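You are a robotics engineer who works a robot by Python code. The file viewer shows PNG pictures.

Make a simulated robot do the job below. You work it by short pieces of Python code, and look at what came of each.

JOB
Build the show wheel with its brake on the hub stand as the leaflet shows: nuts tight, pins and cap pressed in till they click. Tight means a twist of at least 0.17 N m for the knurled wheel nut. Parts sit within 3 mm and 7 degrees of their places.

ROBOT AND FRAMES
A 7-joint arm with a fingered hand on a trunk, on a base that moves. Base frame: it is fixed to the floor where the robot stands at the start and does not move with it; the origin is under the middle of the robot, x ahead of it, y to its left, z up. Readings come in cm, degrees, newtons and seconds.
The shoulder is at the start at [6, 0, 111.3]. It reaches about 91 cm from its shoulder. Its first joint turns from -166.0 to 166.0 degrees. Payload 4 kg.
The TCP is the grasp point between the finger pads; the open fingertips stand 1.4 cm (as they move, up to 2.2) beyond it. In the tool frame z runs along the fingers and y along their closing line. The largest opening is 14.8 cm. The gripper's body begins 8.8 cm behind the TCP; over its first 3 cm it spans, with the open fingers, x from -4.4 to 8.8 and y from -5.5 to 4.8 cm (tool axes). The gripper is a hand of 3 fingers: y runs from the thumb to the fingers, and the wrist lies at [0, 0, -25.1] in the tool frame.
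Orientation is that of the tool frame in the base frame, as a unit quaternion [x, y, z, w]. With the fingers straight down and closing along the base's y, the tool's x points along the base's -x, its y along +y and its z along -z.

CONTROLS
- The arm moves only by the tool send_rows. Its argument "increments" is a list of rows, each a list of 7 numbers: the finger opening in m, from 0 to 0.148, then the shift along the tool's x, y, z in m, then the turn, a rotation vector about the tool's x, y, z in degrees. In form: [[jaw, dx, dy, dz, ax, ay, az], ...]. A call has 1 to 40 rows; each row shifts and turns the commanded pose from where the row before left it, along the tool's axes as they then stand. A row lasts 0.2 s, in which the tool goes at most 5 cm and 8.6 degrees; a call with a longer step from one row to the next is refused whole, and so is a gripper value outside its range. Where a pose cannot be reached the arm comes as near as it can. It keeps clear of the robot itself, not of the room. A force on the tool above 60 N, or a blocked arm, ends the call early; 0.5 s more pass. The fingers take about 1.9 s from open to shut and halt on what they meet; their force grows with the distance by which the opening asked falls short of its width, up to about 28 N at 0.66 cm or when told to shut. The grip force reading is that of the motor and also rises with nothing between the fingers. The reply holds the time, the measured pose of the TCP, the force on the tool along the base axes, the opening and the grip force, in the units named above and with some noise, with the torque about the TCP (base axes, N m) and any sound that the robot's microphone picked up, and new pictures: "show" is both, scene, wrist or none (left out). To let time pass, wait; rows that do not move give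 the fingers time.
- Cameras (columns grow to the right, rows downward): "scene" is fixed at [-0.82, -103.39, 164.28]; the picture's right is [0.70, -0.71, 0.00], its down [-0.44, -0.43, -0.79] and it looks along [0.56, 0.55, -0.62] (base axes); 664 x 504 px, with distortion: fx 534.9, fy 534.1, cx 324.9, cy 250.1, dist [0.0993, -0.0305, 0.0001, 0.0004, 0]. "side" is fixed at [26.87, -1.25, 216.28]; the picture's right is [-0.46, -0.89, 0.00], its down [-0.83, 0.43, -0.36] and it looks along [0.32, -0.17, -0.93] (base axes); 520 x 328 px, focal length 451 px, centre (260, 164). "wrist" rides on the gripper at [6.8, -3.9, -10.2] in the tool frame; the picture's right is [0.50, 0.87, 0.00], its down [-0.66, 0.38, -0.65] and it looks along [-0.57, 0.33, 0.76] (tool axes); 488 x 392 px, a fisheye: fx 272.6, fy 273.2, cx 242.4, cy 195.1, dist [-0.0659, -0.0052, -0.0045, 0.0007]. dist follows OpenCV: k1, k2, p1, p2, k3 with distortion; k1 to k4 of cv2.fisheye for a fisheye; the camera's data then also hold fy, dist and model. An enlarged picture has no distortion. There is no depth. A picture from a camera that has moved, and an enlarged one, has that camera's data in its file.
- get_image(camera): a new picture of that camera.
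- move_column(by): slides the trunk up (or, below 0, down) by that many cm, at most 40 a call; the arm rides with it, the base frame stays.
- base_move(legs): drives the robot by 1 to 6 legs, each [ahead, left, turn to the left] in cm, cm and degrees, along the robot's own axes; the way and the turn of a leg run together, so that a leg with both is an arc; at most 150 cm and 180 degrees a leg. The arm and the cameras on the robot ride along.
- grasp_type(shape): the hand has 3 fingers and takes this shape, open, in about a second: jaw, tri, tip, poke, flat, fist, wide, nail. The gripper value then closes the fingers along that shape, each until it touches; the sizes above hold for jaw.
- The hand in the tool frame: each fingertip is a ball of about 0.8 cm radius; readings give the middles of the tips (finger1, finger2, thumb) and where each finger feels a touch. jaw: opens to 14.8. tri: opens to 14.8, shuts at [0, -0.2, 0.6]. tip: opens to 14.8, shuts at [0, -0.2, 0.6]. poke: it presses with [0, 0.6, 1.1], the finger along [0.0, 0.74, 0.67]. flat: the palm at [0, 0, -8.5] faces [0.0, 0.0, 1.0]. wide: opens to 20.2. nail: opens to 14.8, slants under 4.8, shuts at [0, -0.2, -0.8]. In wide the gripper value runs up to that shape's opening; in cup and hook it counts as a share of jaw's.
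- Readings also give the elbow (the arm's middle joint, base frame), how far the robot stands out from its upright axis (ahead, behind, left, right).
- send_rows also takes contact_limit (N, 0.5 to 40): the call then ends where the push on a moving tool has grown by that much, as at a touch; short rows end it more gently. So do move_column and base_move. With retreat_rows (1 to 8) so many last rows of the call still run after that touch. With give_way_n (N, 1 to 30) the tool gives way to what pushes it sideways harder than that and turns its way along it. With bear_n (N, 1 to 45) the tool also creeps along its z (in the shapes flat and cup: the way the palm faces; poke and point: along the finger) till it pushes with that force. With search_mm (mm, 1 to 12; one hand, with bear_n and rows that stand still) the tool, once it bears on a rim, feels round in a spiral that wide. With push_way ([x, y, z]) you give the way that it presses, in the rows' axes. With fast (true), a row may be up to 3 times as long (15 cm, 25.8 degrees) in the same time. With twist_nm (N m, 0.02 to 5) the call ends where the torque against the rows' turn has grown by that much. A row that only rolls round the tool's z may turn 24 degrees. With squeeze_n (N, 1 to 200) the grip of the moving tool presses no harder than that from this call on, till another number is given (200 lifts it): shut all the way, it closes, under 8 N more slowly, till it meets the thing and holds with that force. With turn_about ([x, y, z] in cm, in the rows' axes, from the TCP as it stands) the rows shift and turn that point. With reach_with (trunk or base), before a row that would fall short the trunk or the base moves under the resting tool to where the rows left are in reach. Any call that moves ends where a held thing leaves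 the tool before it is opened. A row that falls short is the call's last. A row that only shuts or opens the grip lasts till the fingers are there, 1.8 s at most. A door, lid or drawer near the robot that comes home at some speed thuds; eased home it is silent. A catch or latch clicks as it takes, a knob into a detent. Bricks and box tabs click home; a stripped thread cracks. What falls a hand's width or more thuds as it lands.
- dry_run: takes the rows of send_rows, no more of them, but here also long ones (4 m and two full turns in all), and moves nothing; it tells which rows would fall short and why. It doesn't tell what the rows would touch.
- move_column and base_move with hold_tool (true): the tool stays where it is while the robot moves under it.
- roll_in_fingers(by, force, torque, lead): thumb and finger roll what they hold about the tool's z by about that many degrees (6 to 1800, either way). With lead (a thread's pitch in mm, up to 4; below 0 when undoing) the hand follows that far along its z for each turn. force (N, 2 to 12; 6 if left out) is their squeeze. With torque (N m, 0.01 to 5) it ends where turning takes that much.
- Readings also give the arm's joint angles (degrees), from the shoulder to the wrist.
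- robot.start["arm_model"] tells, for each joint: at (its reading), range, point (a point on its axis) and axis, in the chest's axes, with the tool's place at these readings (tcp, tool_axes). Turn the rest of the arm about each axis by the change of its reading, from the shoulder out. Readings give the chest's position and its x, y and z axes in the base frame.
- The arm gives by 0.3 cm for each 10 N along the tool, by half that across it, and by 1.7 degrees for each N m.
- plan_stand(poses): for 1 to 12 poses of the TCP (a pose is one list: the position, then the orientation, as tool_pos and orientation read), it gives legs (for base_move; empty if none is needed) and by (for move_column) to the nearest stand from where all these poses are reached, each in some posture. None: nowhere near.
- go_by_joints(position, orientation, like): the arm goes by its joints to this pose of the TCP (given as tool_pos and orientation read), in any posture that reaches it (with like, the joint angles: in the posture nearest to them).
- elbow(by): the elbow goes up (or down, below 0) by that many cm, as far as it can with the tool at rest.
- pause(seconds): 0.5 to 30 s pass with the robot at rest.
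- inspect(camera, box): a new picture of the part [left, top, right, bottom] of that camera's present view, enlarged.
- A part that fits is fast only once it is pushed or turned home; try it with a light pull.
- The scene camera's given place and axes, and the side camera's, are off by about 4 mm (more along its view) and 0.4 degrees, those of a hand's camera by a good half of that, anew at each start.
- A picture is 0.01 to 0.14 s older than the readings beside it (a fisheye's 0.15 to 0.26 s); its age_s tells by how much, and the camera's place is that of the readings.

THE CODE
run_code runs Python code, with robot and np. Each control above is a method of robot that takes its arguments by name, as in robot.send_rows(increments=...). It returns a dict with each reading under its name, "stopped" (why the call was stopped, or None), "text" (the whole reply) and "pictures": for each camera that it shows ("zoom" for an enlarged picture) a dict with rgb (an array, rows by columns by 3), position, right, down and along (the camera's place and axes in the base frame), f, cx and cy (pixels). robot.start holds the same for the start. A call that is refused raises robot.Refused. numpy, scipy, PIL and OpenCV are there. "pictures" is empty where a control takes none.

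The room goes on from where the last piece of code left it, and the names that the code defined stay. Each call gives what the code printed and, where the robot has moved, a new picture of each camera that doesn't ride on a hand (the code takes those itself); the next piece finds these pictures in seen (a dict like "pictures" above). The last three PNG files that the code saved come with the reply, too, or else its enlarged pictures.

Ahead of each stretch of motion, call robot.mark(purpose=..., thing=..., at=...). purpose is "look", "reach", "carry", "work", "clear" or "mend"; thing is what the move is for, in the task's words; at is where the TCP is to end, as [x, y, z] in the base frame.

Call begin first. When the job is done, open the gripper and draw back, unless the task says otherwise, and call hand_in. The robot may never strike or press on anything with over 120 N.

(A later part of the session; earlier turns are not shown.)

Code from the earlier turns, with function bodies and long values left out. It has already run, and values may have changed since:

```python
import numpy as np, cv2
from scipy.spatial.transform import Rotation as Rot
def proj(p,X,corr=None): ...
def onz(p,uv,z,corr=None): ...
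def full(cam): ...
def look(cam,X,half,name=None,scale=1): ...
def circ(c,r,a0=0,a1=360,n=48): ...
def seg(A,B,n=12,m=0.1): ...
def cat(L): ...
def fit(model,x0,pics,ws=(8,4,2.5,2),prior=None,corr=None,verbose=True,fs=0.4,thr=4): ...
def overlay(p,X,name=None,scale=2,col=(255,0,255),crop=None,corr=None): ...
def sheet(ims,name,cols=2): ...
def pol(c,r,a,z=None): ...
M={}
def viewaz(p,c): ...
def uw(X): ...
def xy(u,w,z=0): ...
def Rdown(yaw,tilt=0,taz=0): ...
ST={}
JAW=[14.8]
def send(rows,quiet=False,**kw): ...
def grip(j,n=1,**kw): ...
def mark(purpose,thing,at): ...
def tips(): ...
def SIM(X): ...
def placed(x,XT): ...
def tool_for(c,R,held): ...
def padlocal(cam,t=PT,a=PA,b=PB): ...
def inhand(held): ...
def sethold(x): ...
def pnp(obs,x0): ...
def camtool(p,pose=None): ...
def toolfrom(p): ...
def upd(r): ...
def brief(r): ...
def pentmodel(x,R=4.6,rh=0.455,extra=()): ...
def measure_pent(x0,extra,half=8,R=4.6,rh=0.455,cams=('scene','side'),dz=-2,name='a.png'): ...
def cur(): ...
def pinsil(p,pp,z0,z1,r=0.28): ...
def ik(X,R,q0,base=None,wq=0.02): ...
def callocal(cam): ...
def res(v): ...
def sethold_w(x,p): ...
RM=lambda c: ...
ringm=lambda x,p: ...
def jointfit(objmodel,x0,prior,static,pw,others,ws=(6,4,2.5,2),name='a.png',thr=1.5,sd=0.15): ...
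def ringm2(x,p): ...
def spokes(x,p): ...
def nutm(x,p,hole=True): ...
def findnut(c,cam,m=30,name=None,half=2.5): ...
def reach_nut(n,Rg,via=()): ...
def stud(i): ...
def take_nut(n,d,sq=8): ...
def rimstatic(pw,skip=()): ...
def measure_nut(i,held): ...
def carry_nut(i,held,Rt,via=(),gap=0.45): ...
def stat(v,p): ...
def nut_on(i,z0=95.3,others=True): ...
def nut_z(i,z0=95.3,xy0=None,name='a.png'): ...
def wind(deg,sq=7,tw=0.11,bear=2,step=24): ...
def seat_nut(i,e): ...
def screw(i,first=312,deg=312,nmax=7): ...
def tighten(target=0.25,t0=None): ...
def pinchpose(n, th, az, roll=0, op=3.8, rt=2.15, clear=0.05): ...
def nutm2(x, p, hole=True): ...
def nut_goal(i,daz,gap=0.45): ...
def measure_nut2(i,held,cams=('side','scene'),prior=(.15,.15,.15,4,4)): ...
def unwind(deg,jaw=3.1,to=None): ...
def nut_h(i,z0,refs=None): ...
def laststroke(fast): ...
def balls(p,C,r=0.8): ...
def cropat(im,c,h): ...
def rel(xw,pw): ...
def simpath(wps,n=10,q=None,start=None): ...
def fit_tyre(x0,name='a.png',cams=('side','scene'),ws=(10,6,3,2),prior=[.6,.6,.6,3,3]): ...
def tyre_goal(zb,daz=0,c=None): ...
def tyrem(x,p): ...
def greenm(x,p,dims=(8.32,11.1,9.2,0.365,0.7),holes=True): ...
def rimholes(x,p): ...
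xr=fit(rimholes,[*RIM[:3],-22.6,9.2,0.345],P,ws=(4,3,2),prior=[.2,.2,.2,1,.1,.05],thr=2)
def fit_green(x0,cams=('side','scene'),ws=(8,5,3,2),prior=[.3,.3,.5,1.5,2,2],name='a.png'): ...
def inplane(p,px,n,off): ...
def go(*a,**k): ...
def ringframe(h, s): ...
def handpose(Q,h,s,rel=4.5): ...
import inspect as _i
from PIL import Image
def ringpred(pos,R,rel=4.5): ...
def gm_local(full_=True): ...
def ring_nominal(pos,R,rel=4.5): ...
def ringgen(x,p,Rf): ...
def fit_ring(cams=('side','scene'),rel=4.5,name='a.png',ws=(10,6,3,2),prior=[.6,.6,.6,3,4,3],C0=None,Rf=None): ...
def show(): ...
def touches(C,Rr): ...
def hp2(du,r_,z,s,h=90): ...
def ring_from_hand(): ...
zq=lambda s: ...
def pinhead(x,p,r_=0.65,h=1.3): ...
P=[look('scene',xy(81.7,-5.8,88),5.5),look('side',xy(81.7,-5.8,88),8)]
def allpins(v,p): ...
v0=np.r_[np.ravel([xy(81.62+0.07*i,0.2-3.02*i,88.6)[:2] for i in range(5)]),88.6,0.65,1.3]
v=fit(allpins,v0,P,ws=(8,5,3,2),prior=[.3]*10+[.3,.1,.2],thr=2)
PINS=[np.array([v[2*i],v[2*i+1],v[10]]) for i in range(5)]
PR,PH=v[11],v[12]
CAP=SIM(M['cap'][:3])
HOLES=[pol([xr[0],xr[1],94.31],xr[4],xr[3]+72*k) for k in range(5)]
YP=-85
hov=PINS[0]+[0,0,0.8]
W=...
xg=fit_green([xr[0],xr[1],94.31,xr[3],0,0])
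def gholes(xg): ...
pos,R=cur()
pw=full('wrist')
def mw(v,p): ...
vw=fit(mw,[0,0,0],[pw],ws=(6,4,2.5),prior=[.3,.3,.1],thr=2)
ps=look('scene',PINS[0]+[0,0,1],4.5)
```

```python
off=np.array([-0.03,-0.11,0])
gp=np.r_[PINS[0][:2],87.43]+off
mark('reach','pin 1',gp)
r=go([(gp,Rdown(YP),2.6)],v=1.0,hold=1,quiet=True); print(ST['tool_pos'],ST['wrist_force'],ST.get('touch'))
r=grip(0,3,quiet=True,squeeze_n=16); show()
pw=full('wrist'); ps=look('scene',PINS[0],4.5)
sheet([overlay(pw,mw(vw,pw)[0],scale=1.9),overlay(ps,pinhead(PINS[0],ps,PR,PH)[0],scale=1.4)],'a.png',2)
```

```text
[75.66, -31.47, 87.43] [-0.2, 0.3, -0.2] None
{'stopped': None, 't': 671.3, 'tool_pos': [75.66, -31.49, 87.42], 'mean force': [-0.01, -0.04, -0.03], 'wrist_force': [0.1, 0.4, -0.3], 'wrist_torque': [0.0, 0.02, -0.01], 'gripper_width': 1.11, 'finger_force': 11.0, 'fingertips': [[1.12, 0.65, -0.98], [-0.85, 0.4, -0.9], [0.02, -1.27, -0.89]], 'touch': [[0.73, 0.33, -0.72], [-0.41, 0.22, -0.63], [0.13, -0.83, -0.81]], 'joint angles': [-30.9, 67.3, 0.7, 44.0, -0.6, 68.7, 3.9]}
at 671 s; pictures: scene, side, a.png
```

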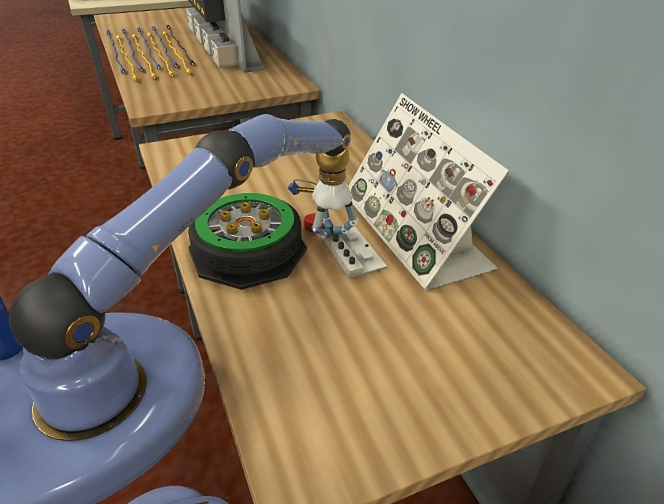

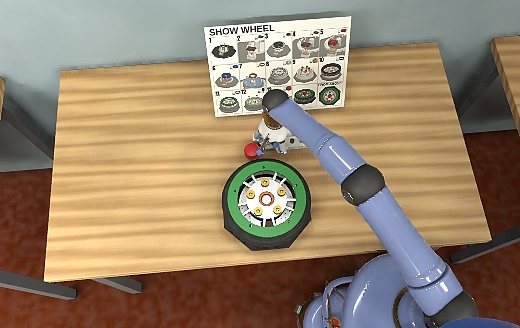

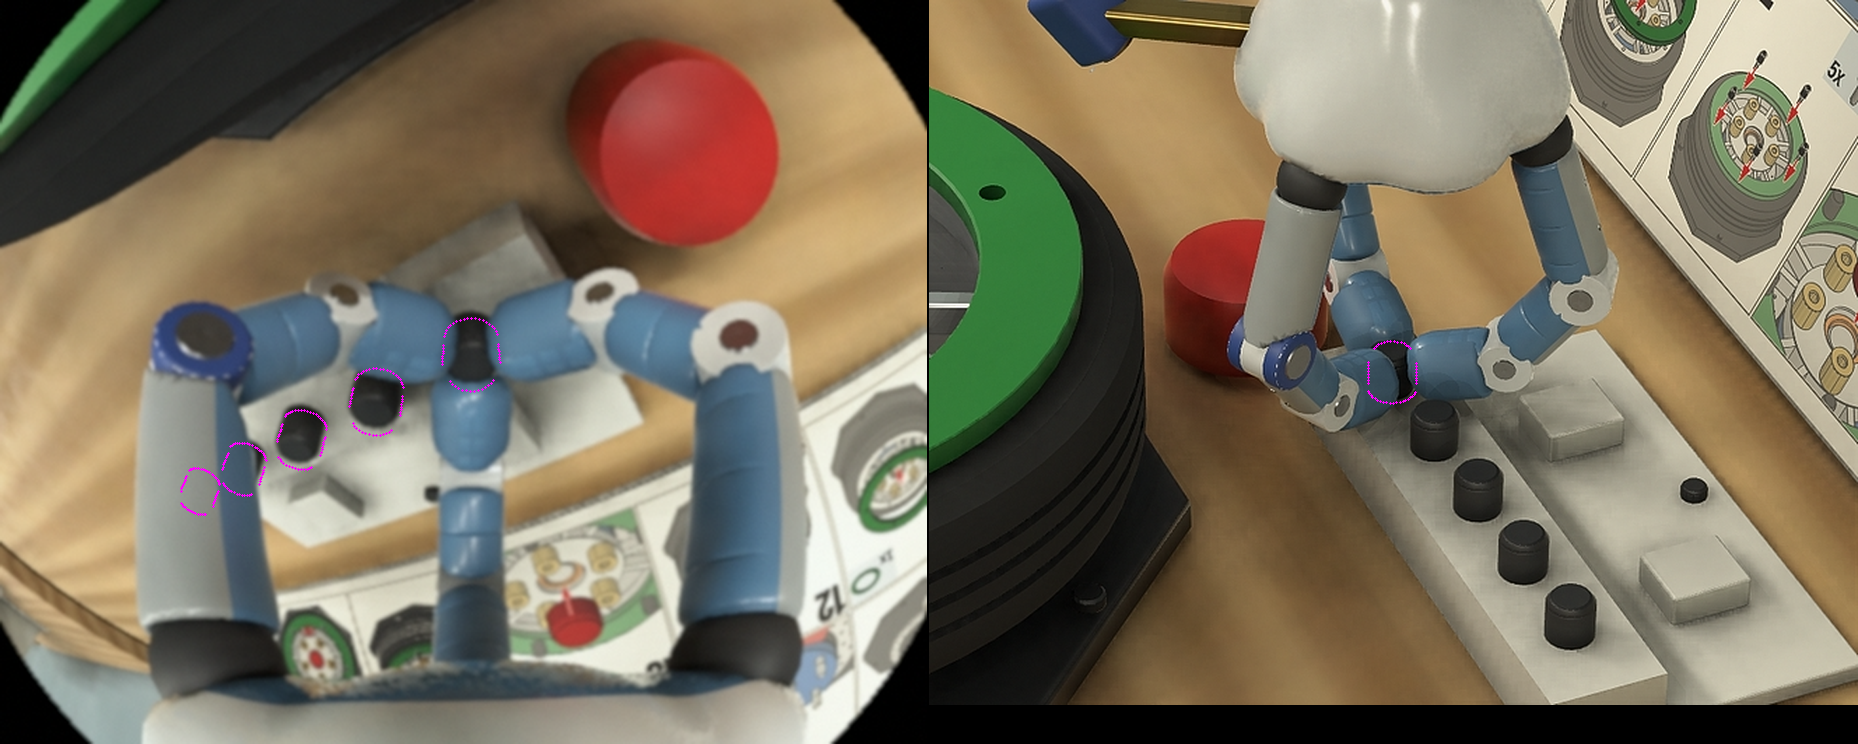

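```python
pos,R=cur()
PIN_IN=R.inv().apply(PINS[0]-[0,0,PH]-pos); print('head bottom in hand',PIN_IN)
GH=gholes(xg)
tgt=(GH[0]+HOLES[0])/2
hv=tgt+[0,0,2.6]-R.apply(PIN_IN)
mark('carry','pin 1',hv)
r=go([(pos+[0,0,2.4],R)],v=0.8,quiet=True); print(ST['wrist_force'],ST['touch'])
r=go([(pos+[0,0,8.5],R),(np.r_[hv[:2]*0.6+pos[:2]*0.4,hv[2]+0.8],R),(hv,R)],v=2.5,blend=1.5,hold=3,quiet=True); show()
pw=full('wrist'); ps=look('scene',tgt+[0,0,1.8],3)
zw=look('wrist',tgt+[0,0,1.5],3)
sheet([overlay(zw,circ(GH[0],0.368,n=16)[0],scale=1.9),overlay(ps,circ(GH[0],0.368,n=16)[0],scale=1.4)],'a.png',2)
```

```text
head bottom in hand [0.051 0.023 0.148]
[-0.2, -0.1, -0.4] [[0.7, 0.31, -0.7], [-0.4, 0.17, -0.63], [0.1, -0.87, -0.88]]
{'stopped': None, 't': 675.1, 'tool_pos': [67.42, -23.65, 96.95], 'mean force': [-0.22, 0.07, -0.51], 'wrist_force': [-0.6, -0.2, -0.6], 'wrist_torque': [0.01, 0.01, -0.02], 'gripper_width': 1.07, 'finger_force': 16.0, 'fingertips': [[1.24, 0.61, -0.92], [-0.85, 0.4, -0.9], [0.02, -1.27, -0.89]], 'touch': [[0.7, 0.31, -0.62], [-0.33, 0.23, -0.6], [0.13, -0.81, -0.76]], 'joint angles': [-39.4, 45.9, 1.3, 68.7, -0.9, 65.4, 13.2]}
at 675 s; pictures: scene, side, a.png
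```

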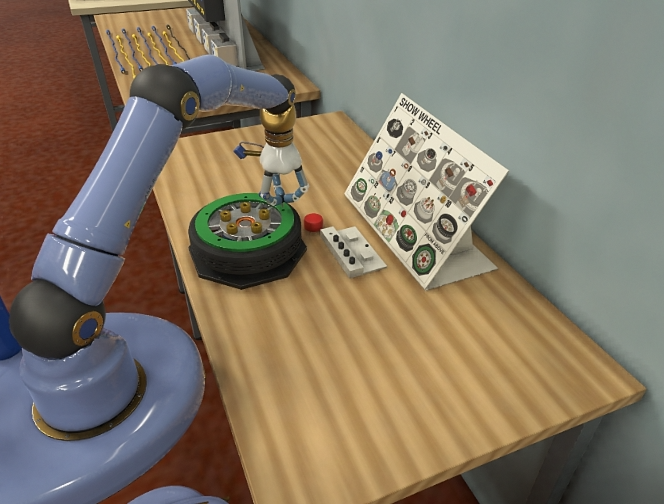

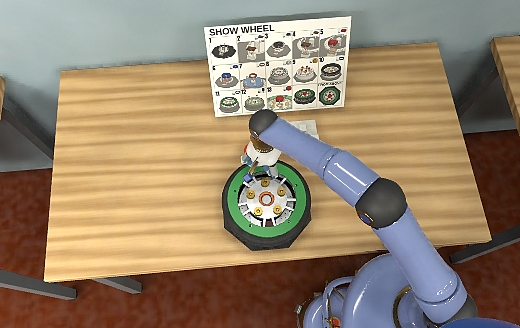

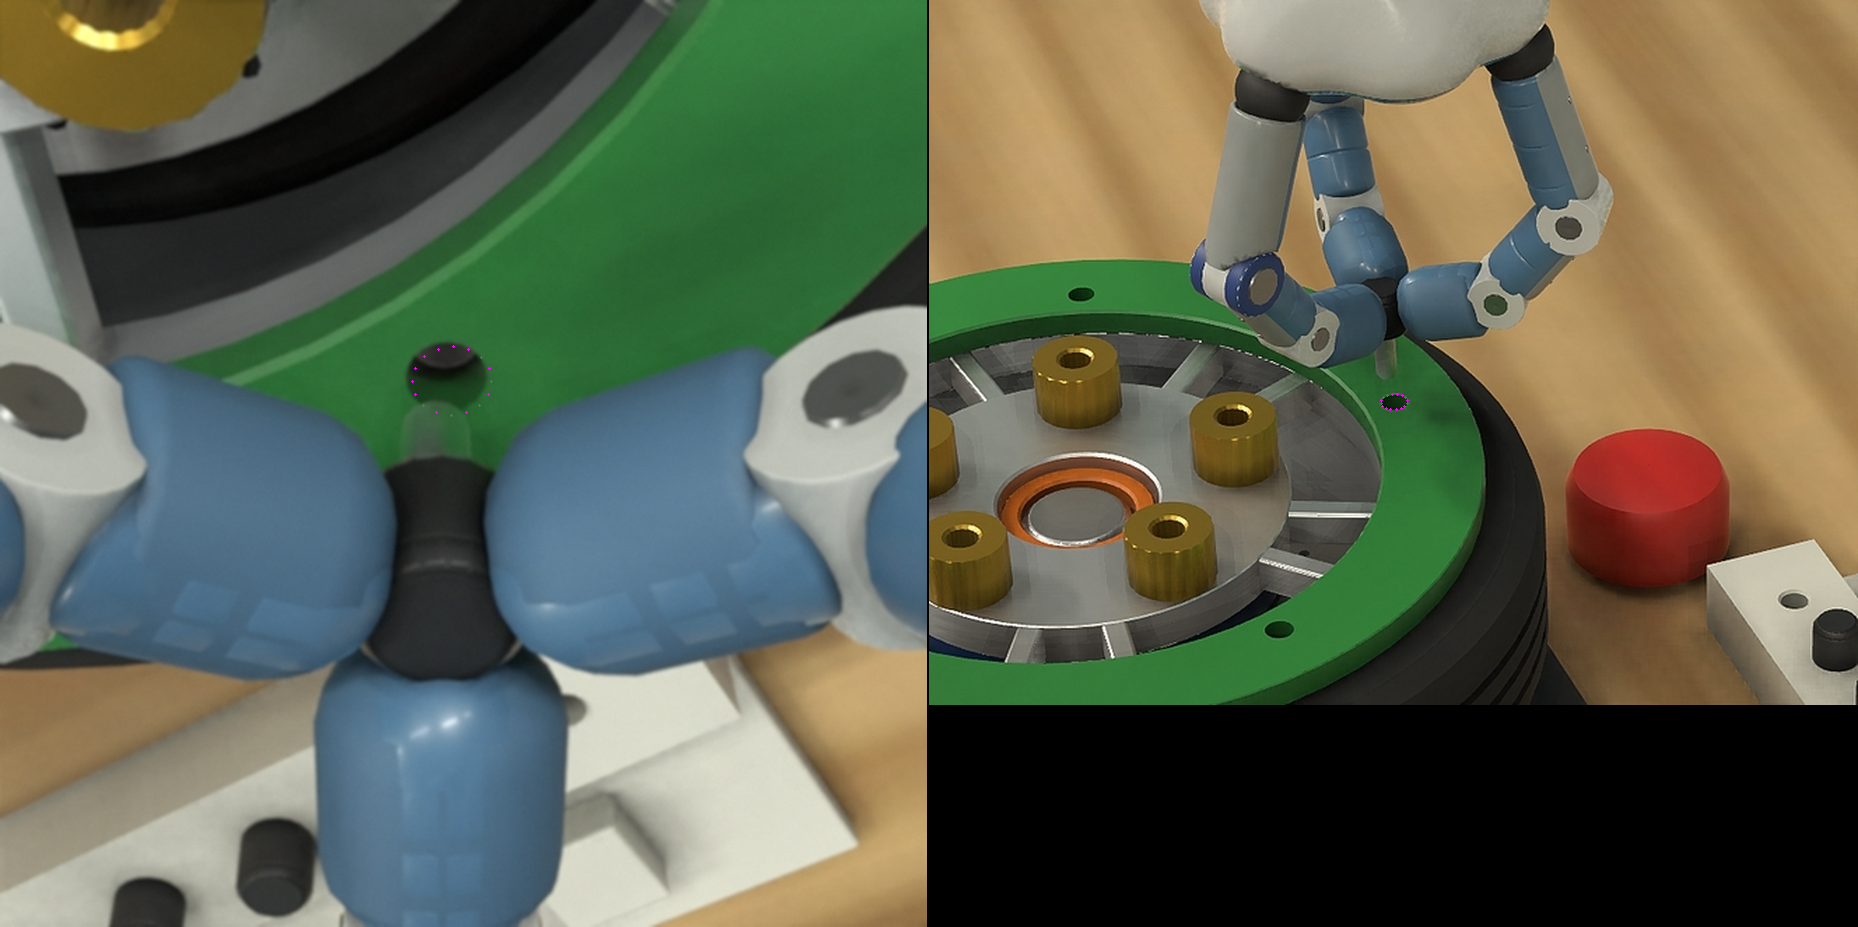

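```python
ps=look('scene',tgt+[0,0,1.8],2.2); zw=look('wrist',tgt+[0,0,1.8],2.0); pd=look('side',tgt+[0,0,1.8],3)
print(ps['rgb'].shape,ps['f'],zw['rgb'].shape,zw['f'])
def enh(p,g=2.0):
    a=p['rgb'].astype(float); return np.clip(255*(a/255)**0.7*1.3,0,255).astype(np.uint8)
Image.fromarray(enh(ps)).resize((1328,1008),Image.BICUBIC).save('a.png')
Image.fromarray(enh(zw)).resize((zw['rgb'].shape[1]*2,zw['rgb'].shape[0]*2),Image.BICUBIC).save('b.png')
Image.fromarray(enh(pd)).resize((pd['rgb'].shape[1]*2,pd['rgb'].shape[0]*2),Image.BICUBIC).save('c.png')
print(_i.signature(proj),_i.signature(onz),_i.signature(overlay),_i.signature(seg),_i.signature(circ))
```

```text
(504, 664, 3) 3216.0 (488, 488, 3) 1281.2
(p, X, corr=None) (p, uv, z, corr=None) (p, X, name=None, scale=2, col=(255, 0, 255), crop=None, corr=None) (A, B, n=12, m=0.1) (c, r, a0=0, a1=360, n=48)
at 675 s; pictures: a.png, b.png, c.png
```

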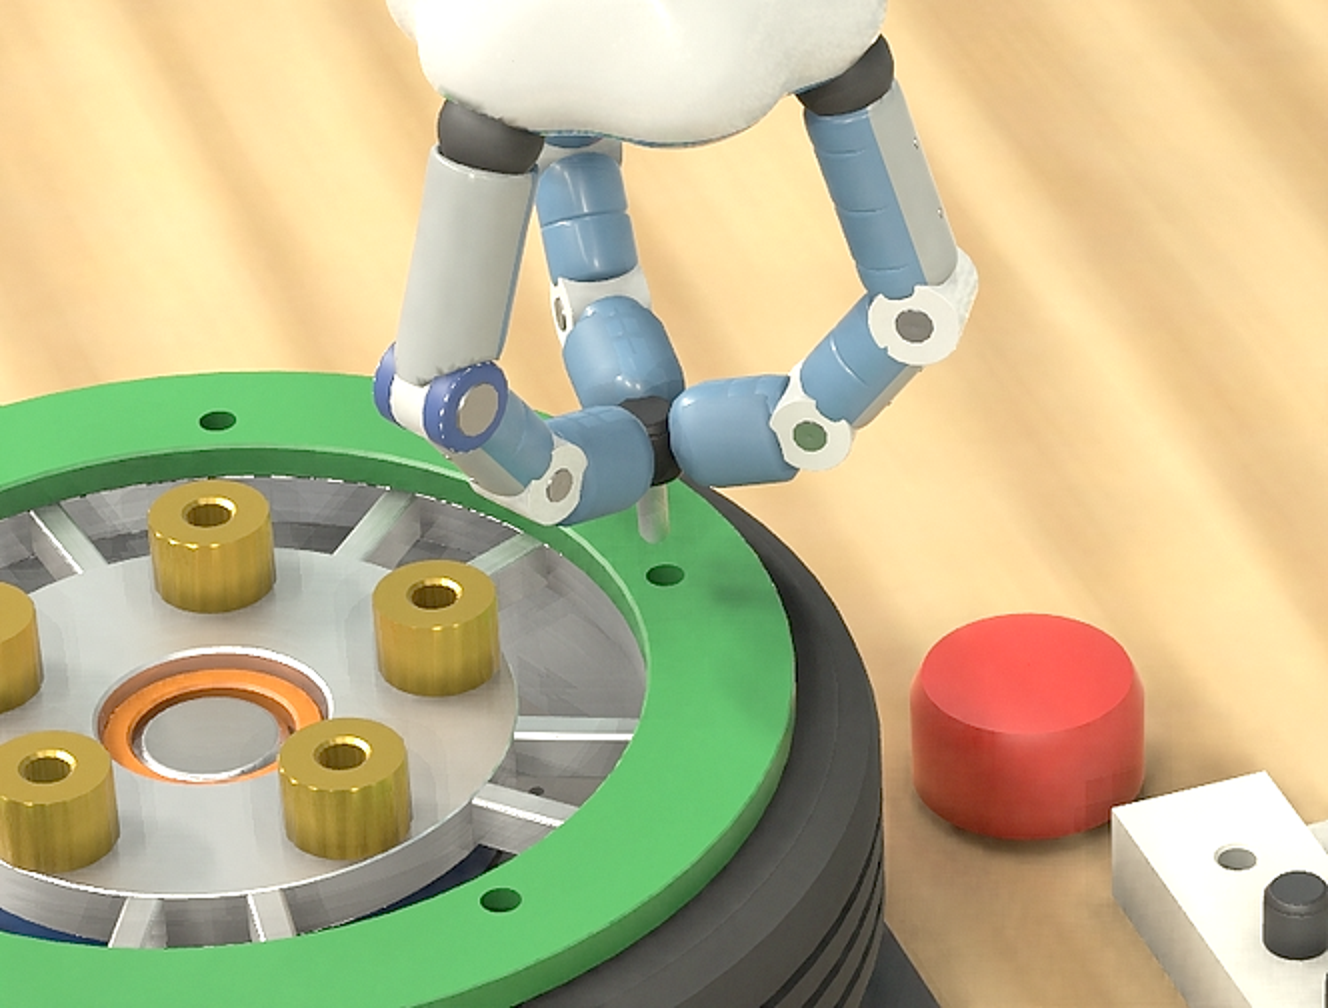

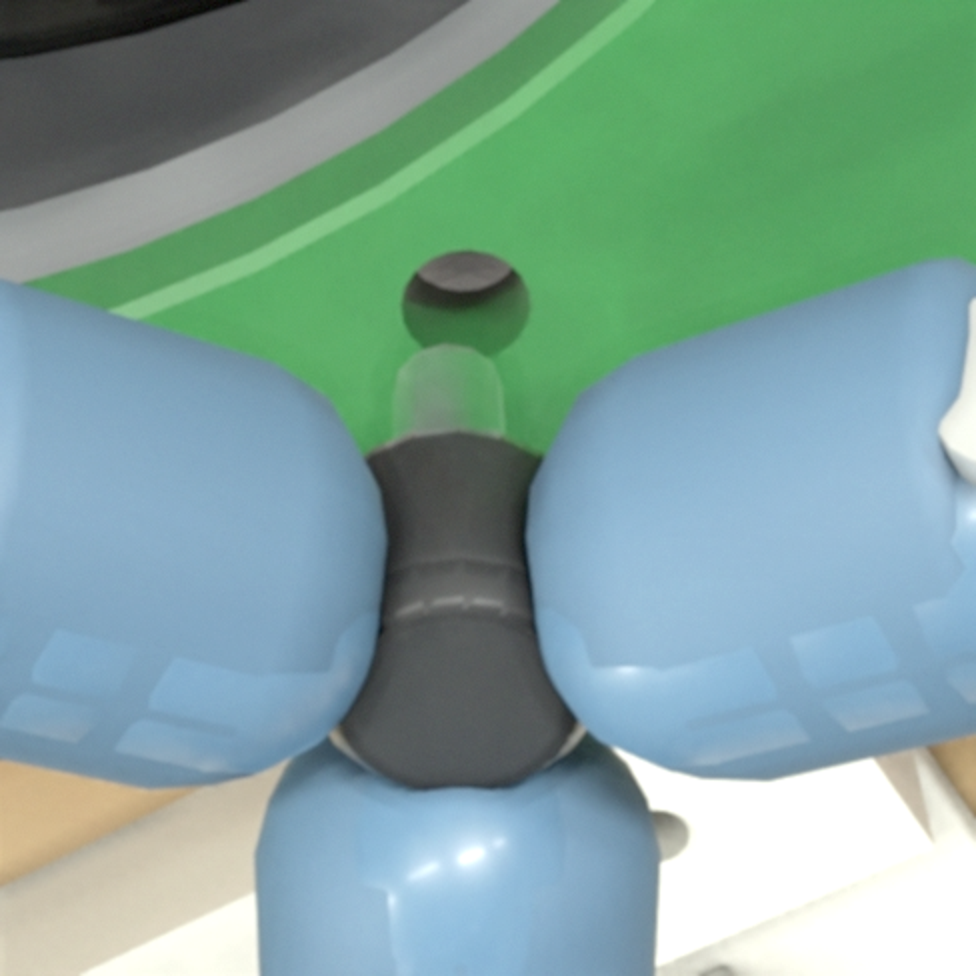

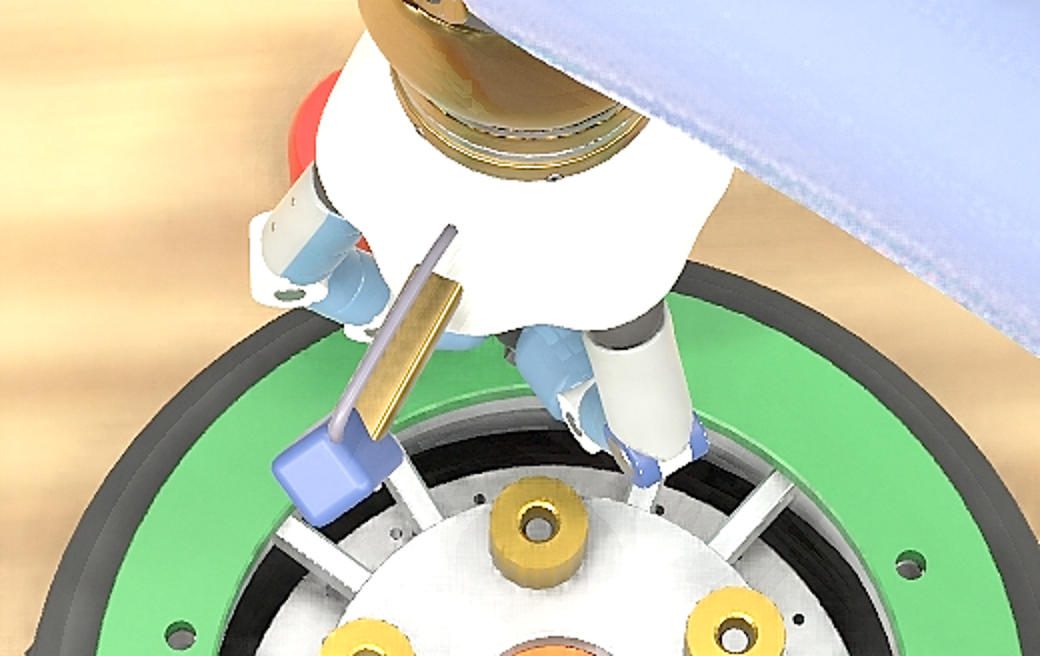

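```python
def pinm(x,p,rs=None,L=None):
    if rs is None: rs,L=x[5],x[6]
    a=viewaz(p,x); w=p['cam']=='wrist'; z0=-1.05 if w else -0.6
    Ls=[seg(pol([0,0,z0],rs,a+90),pol([0,0,-L+0.2],rs,a+90),8,0),seg(pol([0,0,z0],rs,a-90),pol([0,0,-L+0.2],rs,a-90),8,0),
        circ([0,0,-L],rs-0.08,a-50,a+50,n=8),circ([0,0,0.02],PR,a-(35 if w else 5),a+(35 if w else 40),n=10),
        circ([0,0,PH],PR-0.12,a+(125 if w else 140),a+(235 if w else 220),n=12)]
    return placed([x[0],x[1],x[2],0,x[3],x[4]],cat(Ls))
pos,R=cur(); hb=pos+R.apply(PIN_IN)
def pinfit(k,x0,prior,model,name='a.png',G=None,ws=(14,8,5,3)):
    G=GH[k] if G is None else G
    ps=look('scene',G+[0,0,1.6],2.2); zw=look('wrist',G+[0,0,1.6],2.0)
    n=len(x0)
    def st(p):
        a=viewaz(p,G); return circ(G,0.368,a-110,a+110,n=20) if p['cam']=='wrist' else circ(G,0.368,n=16)
    def m(v,p):
        X,Tn=cat([model(v[:n],p),st(p)])
        d=v[n:n+3] if p['cam']=='wrist' else v[n+3:n+6]
        return X+d,Tn
    v=fit(m,np.r_[x0,WOFF,0,0,0],[zw,ps],ws=ws,prior=list(prior)+[.15,.15,.08,.03,.03,.03],thr=1.0)
    if name:
        c=proj(ps,(G+[0,0,1.6])[None])[0]
        i1=overlay(zw,m(v,zw)[0],scale=1.9); i2=overlay(ps,m(v,ps)[0],scale=6,crop=(int(c[0])-75,int(c[1])-77,int(c[0])+75,int(c[1])+77))
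        sheet([i1,i2],name,2)
    return v[:n],v[n:]
WOFF=np.array([-0.04,-0.05,0.])
x,d=pinfit(0,[*(hb+[-0.1,0.1,0]),0,0,0.3,1.55],[.2,.2,.2,3,3,.05,.3],pinm)
print(x,d,'hb',hb)
def pintip(x,L): return np.array(x[:3])+Rot.from_rotvec([x[3],x[4],0],degrees=True).apply([0,0,-L])
print('tip-hole',pintip(x,x[6])-GH[0])
```

```text
[ 67.355 -23.604  96.83   -0.823   0.026   0.305   1.547  -0.055  -0.028  -0.08   -0.004   0.006  -0.011] [('wrist', 63, 66, 0.18), ('scene', 62, 62, 0.16)]
[ 67.355 -23.604  96.83   -0.823   0.026   0.305   1.547] [-0.055 -0.028 -0.08  -0.004  0.006 -0.011] hb [ 67.425 -23.619  96.784]
tip-hole [-0.177  0.038  0.973]
at 675 s; pictures: a.png
```

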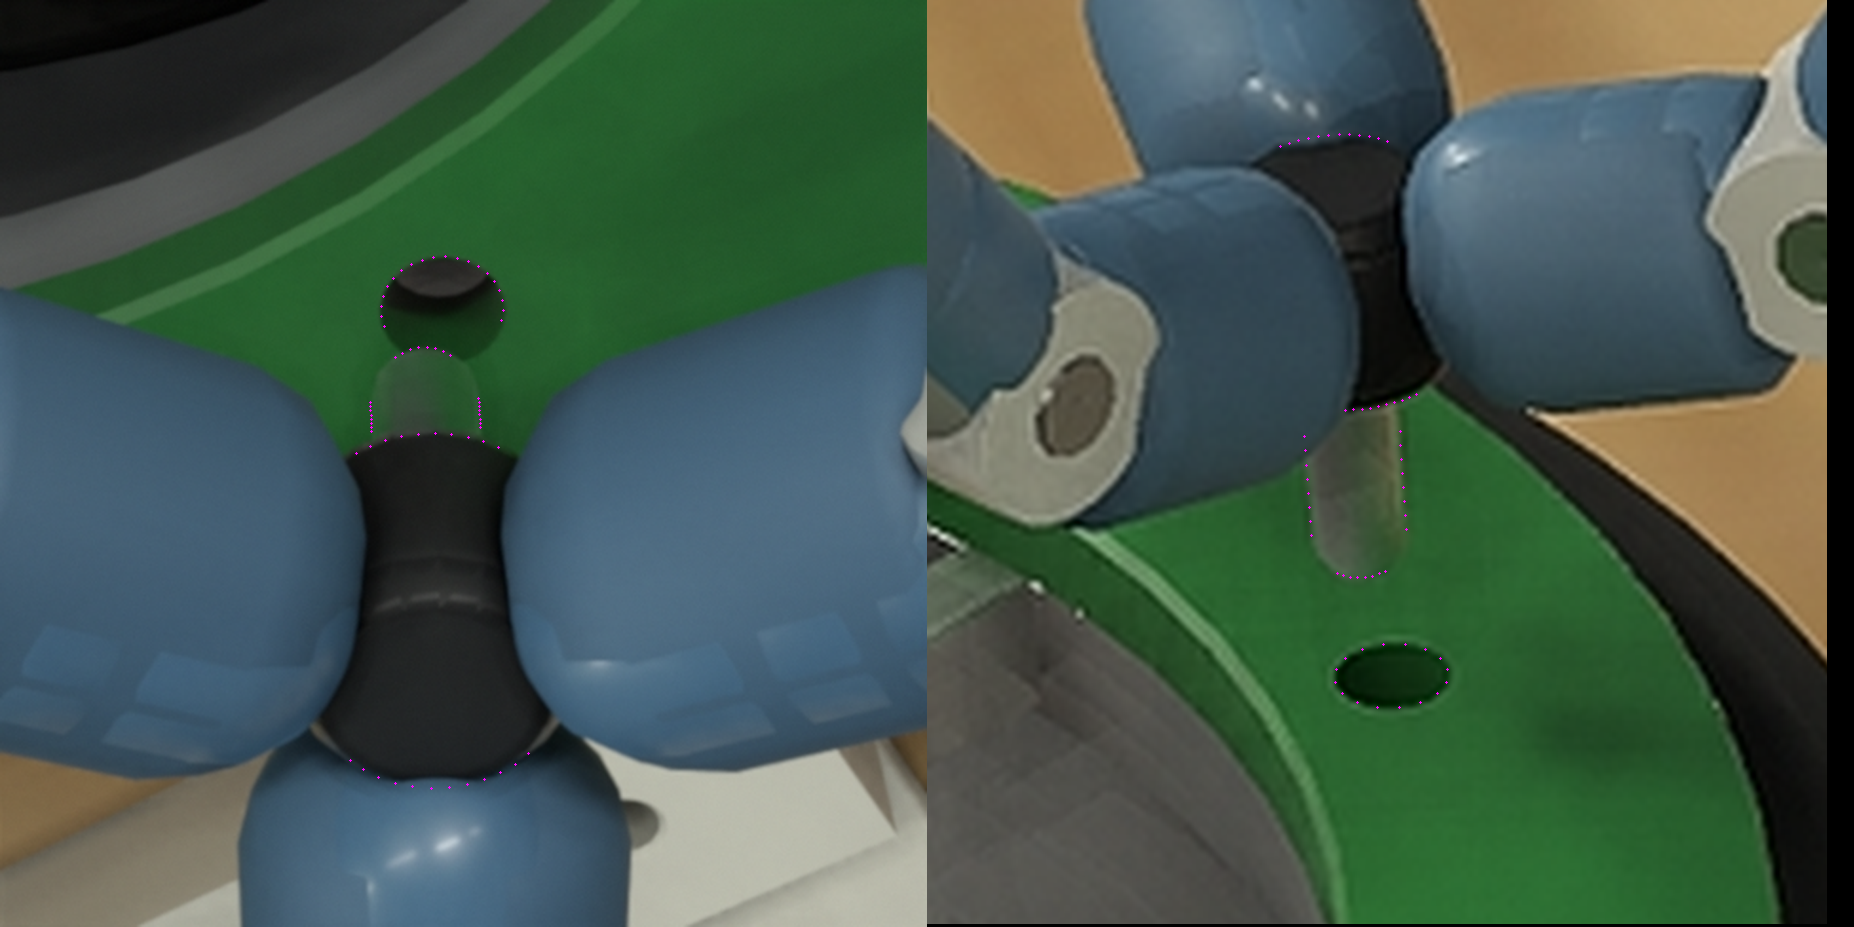

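```python
RS,PL=0.305,1.55
pinm2=lambda v,p:pinm(v,p,RS,PL)
def rel(d,v=0.6,hold=0,**kw):
    # shift the commanded pose by d (base axes), straight rows
    d=np.array(d,float); n=max(1,int(np.ceil(np.linalg.norm(d)/v-1e-9))); R=Rot.from_quat(ST['orientation'])
    dl=R.inv().apply(d)/100/n
    rows=[[JAW[0]/100,*dl,0,0,0] for _ in range(n)]+[[JAW[0]/100,0,0,0,0,0,0]]*hold
    r=send(rows,True,**kw)
    if r['stopped']: print('STOPPED',r['stopped'])
    return r
tip=pintip(x,PL); dv=np.r_[(tgt-tip)[:2],94.31+0.2-tip[2]]
mark('carry','pin 1',cur()[0]+dv)
r=rel(dv,0.4,hold=2)
x,d=pinfit(0,[*(x[:3]+dv),x[3],x[4]],[.1,.1,.1,1,1],pinm2,ws=(8,5,3))
print('tip-green',pintip(x,PL)-GH[0],'tip-rim',pintip(x,PL)-HOLES[0],ST['tool_pos'])
```

```text
[ 67.462 -23.641  96.015  -0.732  -0.023  -0.019  -0.046  -0.055  -0.      0.     -0.011] [('wrist', 64, 66, 0.25), ('scene', 62, 62, 0.16)]
tip-green [-0.068  0.003  0.155] tip-rim [-0.073  0.049  0.155] [67.46, -23.79, 96.09]
at 676 s; pictures: scene, side, a.png
```

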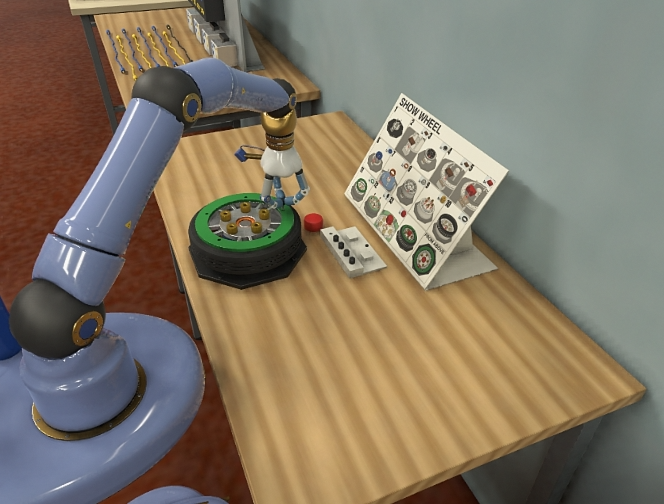

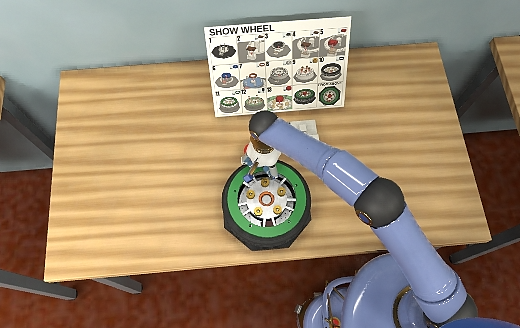

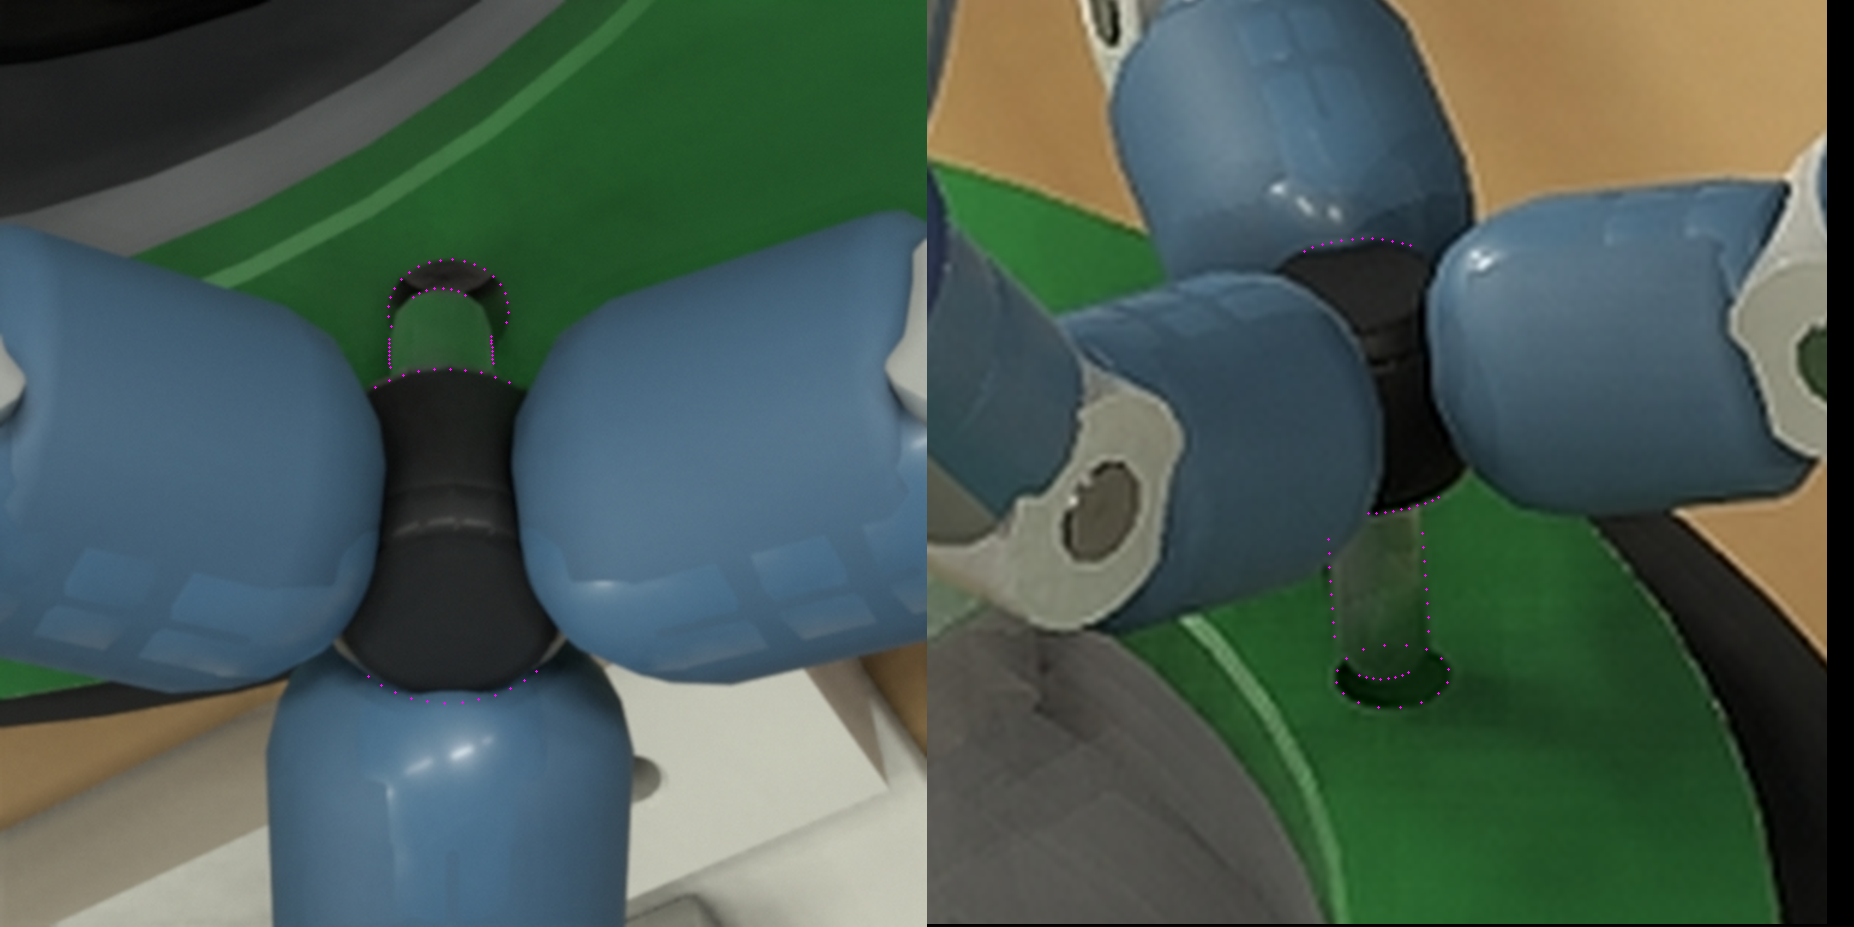

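```python
z_home=ST['tool_pos'][2]-(x[2]-94.31); print('tcp z when home',z_home)
mark('work','pin 1',[*ST['tool_pos'][:2],z_home])
Rq=Rot.from_quat(ST['orientation'])
def rows_of(ds,j=None):
    R=Rot.from_quat(ST['orientation']); return [[(JAW[0] if j is None else j)/100,*(R.inv().apply(np.array(d,float))/100),0,0,0] for d in ds]
r=send(rows_of([[0.07,-0.04,-0.1]]+[[0,0,-0.2]]*8),True,contact_limit=4)
print(r['text'][:700])
```

```text
tcp z when home 94.38466992906174
t: 678.3
tool_pos: [67.58, -23.77, 94.97]
orientation: [0.677, 0.736, 0.001, 0.0]
wrist_force: [0.2, -0.6, -0.5]
wrist_torque: [0.0, 0.01, 0.01]
gripper_width: 1.02
finger_force: 16.1
shape: nail
fingertips: [[1.24, 0.61, -0.92], [-0.85, 0.4, -0.9], [-0.02, -1.37, -0.96]]
touch: [[0.89, 0.18, -0.62], [-0.4, 0.18, -0.53], [0.12, -0.84, -0.55]]
joint angles: [-39.2, 47.6, 1.3, 69.1, -0.9, 63.3, 13.0]
elbow: [38.59, -32.83, 131.36]
joints allow a turn about the tool's z of: [180.0, -210.0]
trunk travel left (down, up): [-54.9, 4.1]
robot x, y, heading: [6.9, -38.78, -22.6]
stands out: [56.3, 33.2, 43.9, 32.2]
chest position: [6.78, -38.64, 111.45]
chest axes: [[0.9228, -0.3852, -0.0001], [0.385
at 678 s; pictures: scene, side
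```

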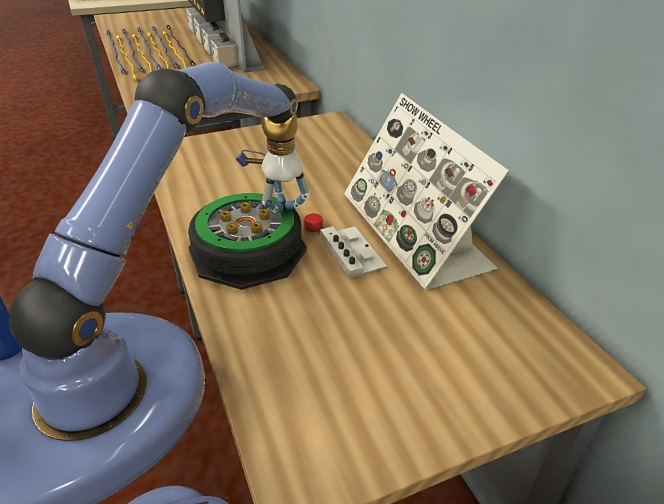

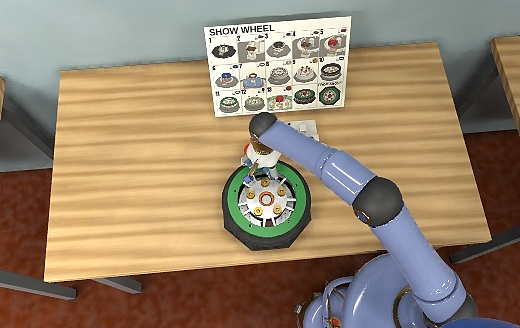

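```python
print(r['stopped']); print(r['text'][700:])
x1=x.copy()
x,d=pinfit(0,[*(x[:3]+[0.07,-0.04,-1.12]),x[3],x[4]],[.1,.1,.1,1,1],lambda v,p:pinm(v,p,RS,PL),ws=(8,5,3))
print('tip-rim',pintip(x,PL)-HOLES[0])
```

```text
stopped in row 9: the force on the tool changed by as much as was asked; the commanded pose now lies on the row's line, as far along as the tool got
2, 0.9228, -0.0001], [0.0001, 0.0001, 1.0]]
stopped in row 9: the force on the tool changed by as much as was asked; the commanded pose now lies on the row's line, as far along as the tool got
[ 67.593 -23.727  94.761  -4.02   -1.668  -0.156   0.071   0.137   0.002   0.068   0.048] [('wrist', 48, 66, 0.49), ('scene', 51, 62, 0.69)]
tip-rim [ 0.102 -0.125 -1.095]
at 678 s; pictures: a.png
```

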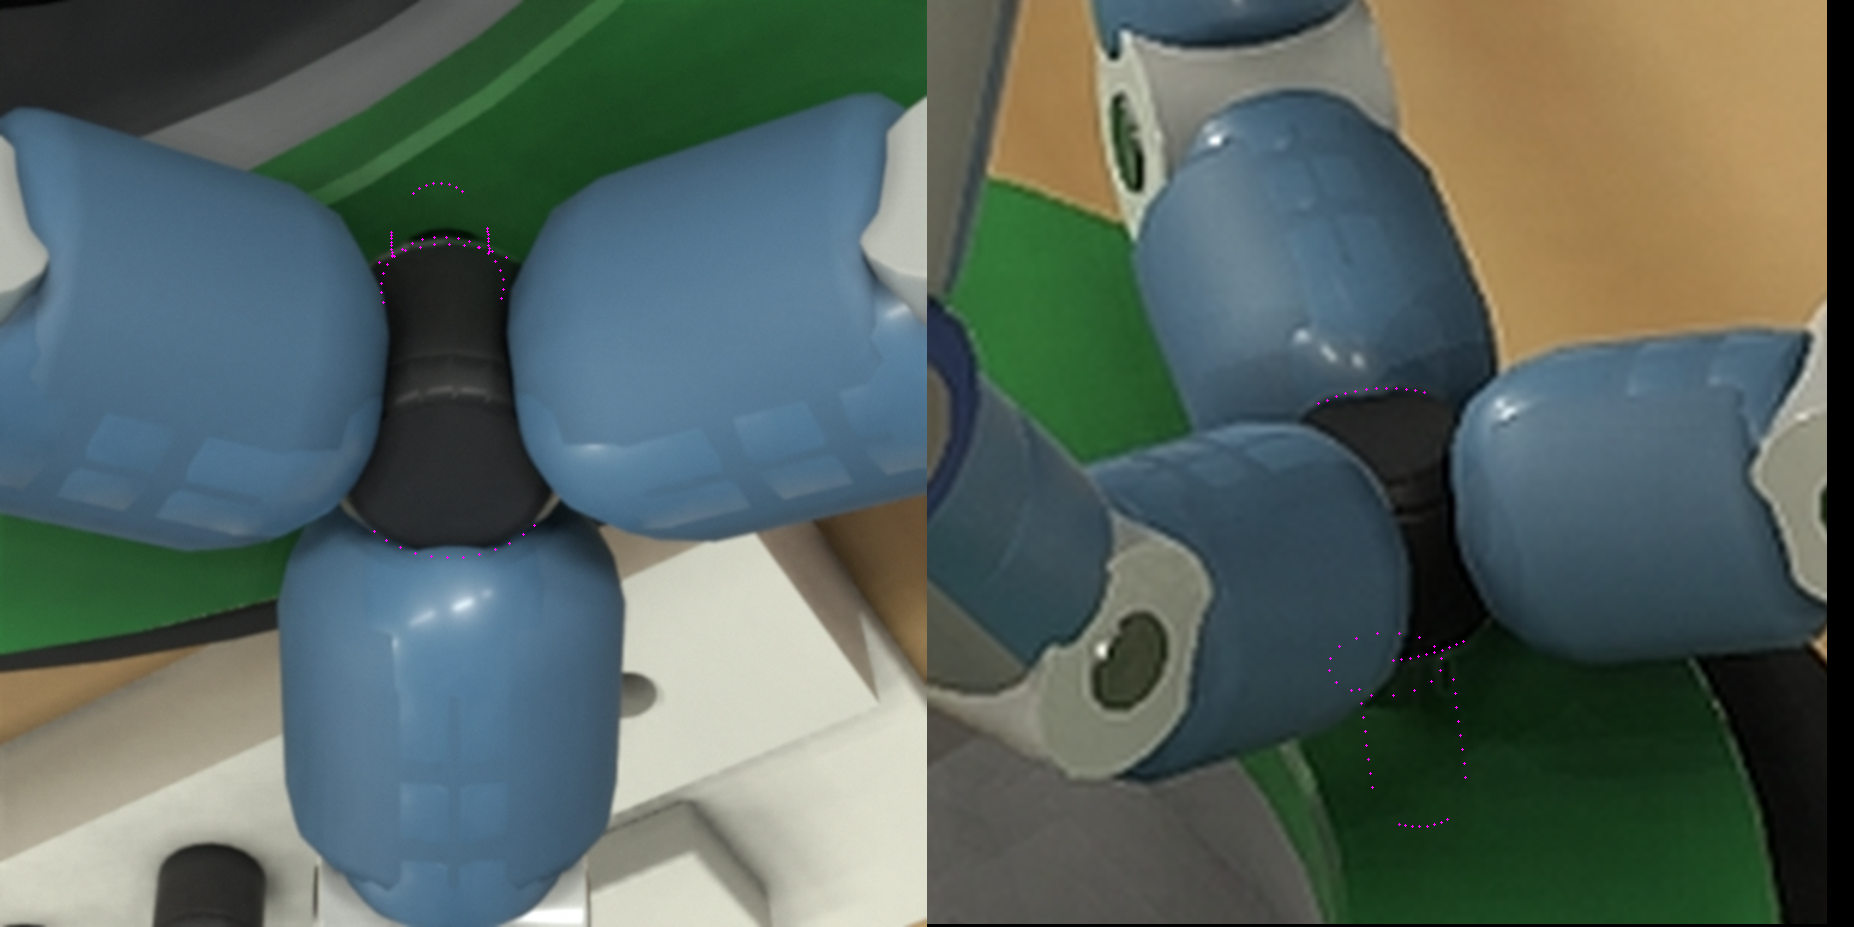

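```python
def snd(r):
    t=r['text']; return [l for l in t.split('\n') if any(w in l.lower() for w in('sound','click','heard','microphone','stopped','crept','bear'))]
r=send(rows_of([[0,0,0]]*7),True,bear_n=14)
print(snd(r)); show(); print([k for k in r.keys()])
```

```text
['heard: snap']
{'stopped': None, 't': 679.9, 'tool_pos': [67.49, -23.86, 94.37], 'mean force': [-0.72, -0.7, 8.08], 'wrist_force': [0.0, -1.0, 13.6], 'wrist_torque': [0.02, 0.05, 0.03], 'gripper_width': 1.24, 'finger_force': 16.4, 'fingertips': [[1.21, 0.64, -1.09], [-0.85, 0.4, -0.9], [0.08, -1.39, -0.98]], 'touch': [[0.83, 0.18, -0.53], [-0.44, 0.23, -0.61], [0.05, -0.82, -0.62]], 'joint angles': [-39.1, 48.2, 1.3, 69.5, -0.9, 62.2, 13.0]}
['stopped', 'text', 't', 'tool_pos', 'orientation', 'wrist_force', 'mean force', 'wrist_torque', 'gripper_width', 'finger_force', 'shape', 'fingertips', 'touch', 'joint angles', 'elbow', "joints allow a turn about the tool's z of", 'trunk travel left (down, up)', 'robot x, y, heading', 'stands out', 'chest position', 'chest axes', 'heard', 'pictures']
at 680 s; pictures: scene, side
```

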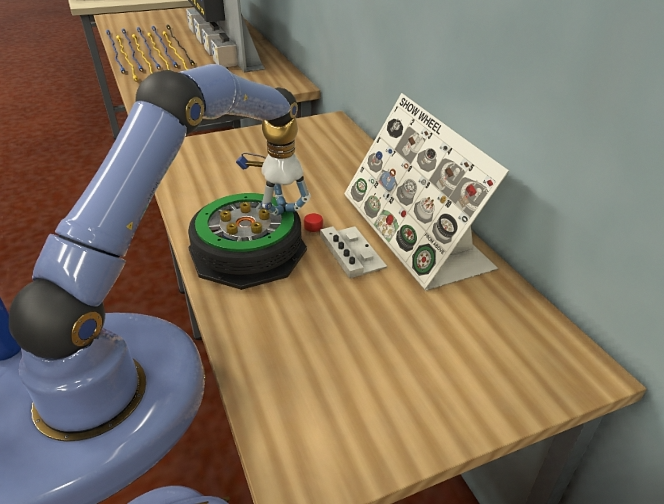

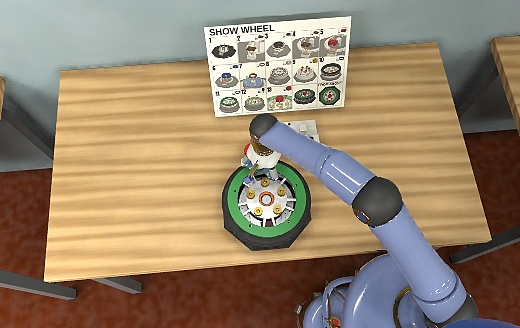

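```python
mark('work','pin 1',np.array(ST['tool_pos'])+[0,0,0.1])
r=send(rows_of([[0,0,0.3],[0,0,0.26],[0,0,0],[0,0,0]]),True)
print(snd(r)); show()
```

```text
[]
{'stopped': None, 't': 680.9, 'tool_pos': [67.49, -23.85, 94.41], 'mean force': [-0.67, -0.74, 1.32], 'wrist_force': [-1.3, -1.3, 1.3], 'wrist_torque': [0.04, 0.01, 0.02], 'gripper_width': 1.18, 'finger_force': 16.2, 'fingertips': [[1.21, 0.64, -1.09], [-0.85, 0.4, -0.9], [0.09, -1.44, -0.94]], 'touch': [[0.66, 0.26, -0.59], [-0.44, 0.18, -0.73], [0.11, -0.83, -0.63]], 'joint angles': [-39.1, 48.1, 1.3, 69.4, -1.0, 62.5, 13.0]}
at 681 s; pictures: scene, side
```

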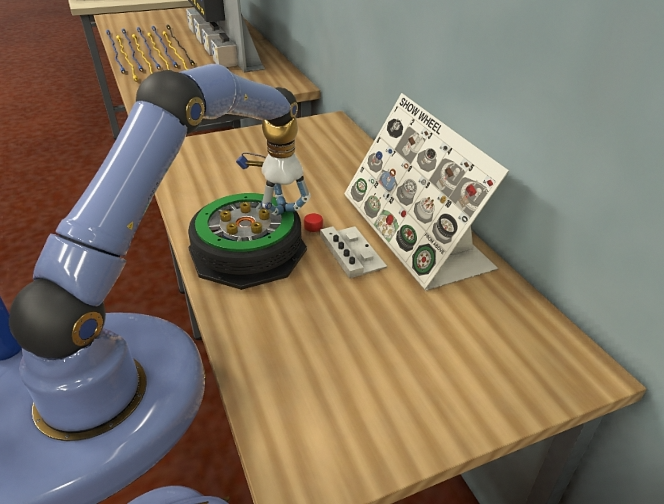

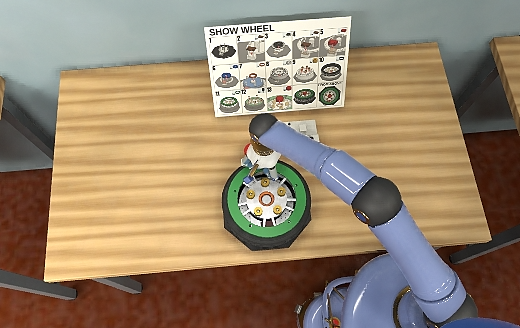

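```python
r=send(rows_of([[0,0,0.21],[0,0,0],[0,0,0]]),True)
print(snd(r)); show()
```

```text
[]
{'stopped': None, 't': 681.6, 'tool_pos': [67.64, -23.82, 94.44], 'mean force': [-0.39, -0.75, -2.95], 'wrist_force': [-0.5, -0.2, -3.3], 'wrist_torque': [-0.02, 0.0, 0.03], 'gripper_width': 1.06, 'finger_force': 16.0, 'fingertips': [[1.25, 0.58, -0.91], [-0.85, 0.4, -0.9], [0.09, -1.44, -0.94]], 'touch': [[0.68, 0.16, -0.6], [-0.37, 0.19, -0.73], [0.1, -0.88, -0.64]], 'joint angles': [-39.2, 48.0, 1.3, 69.4, -1.0, 62.6, 13.0]}
at 682 s; pictures: scene, side
```

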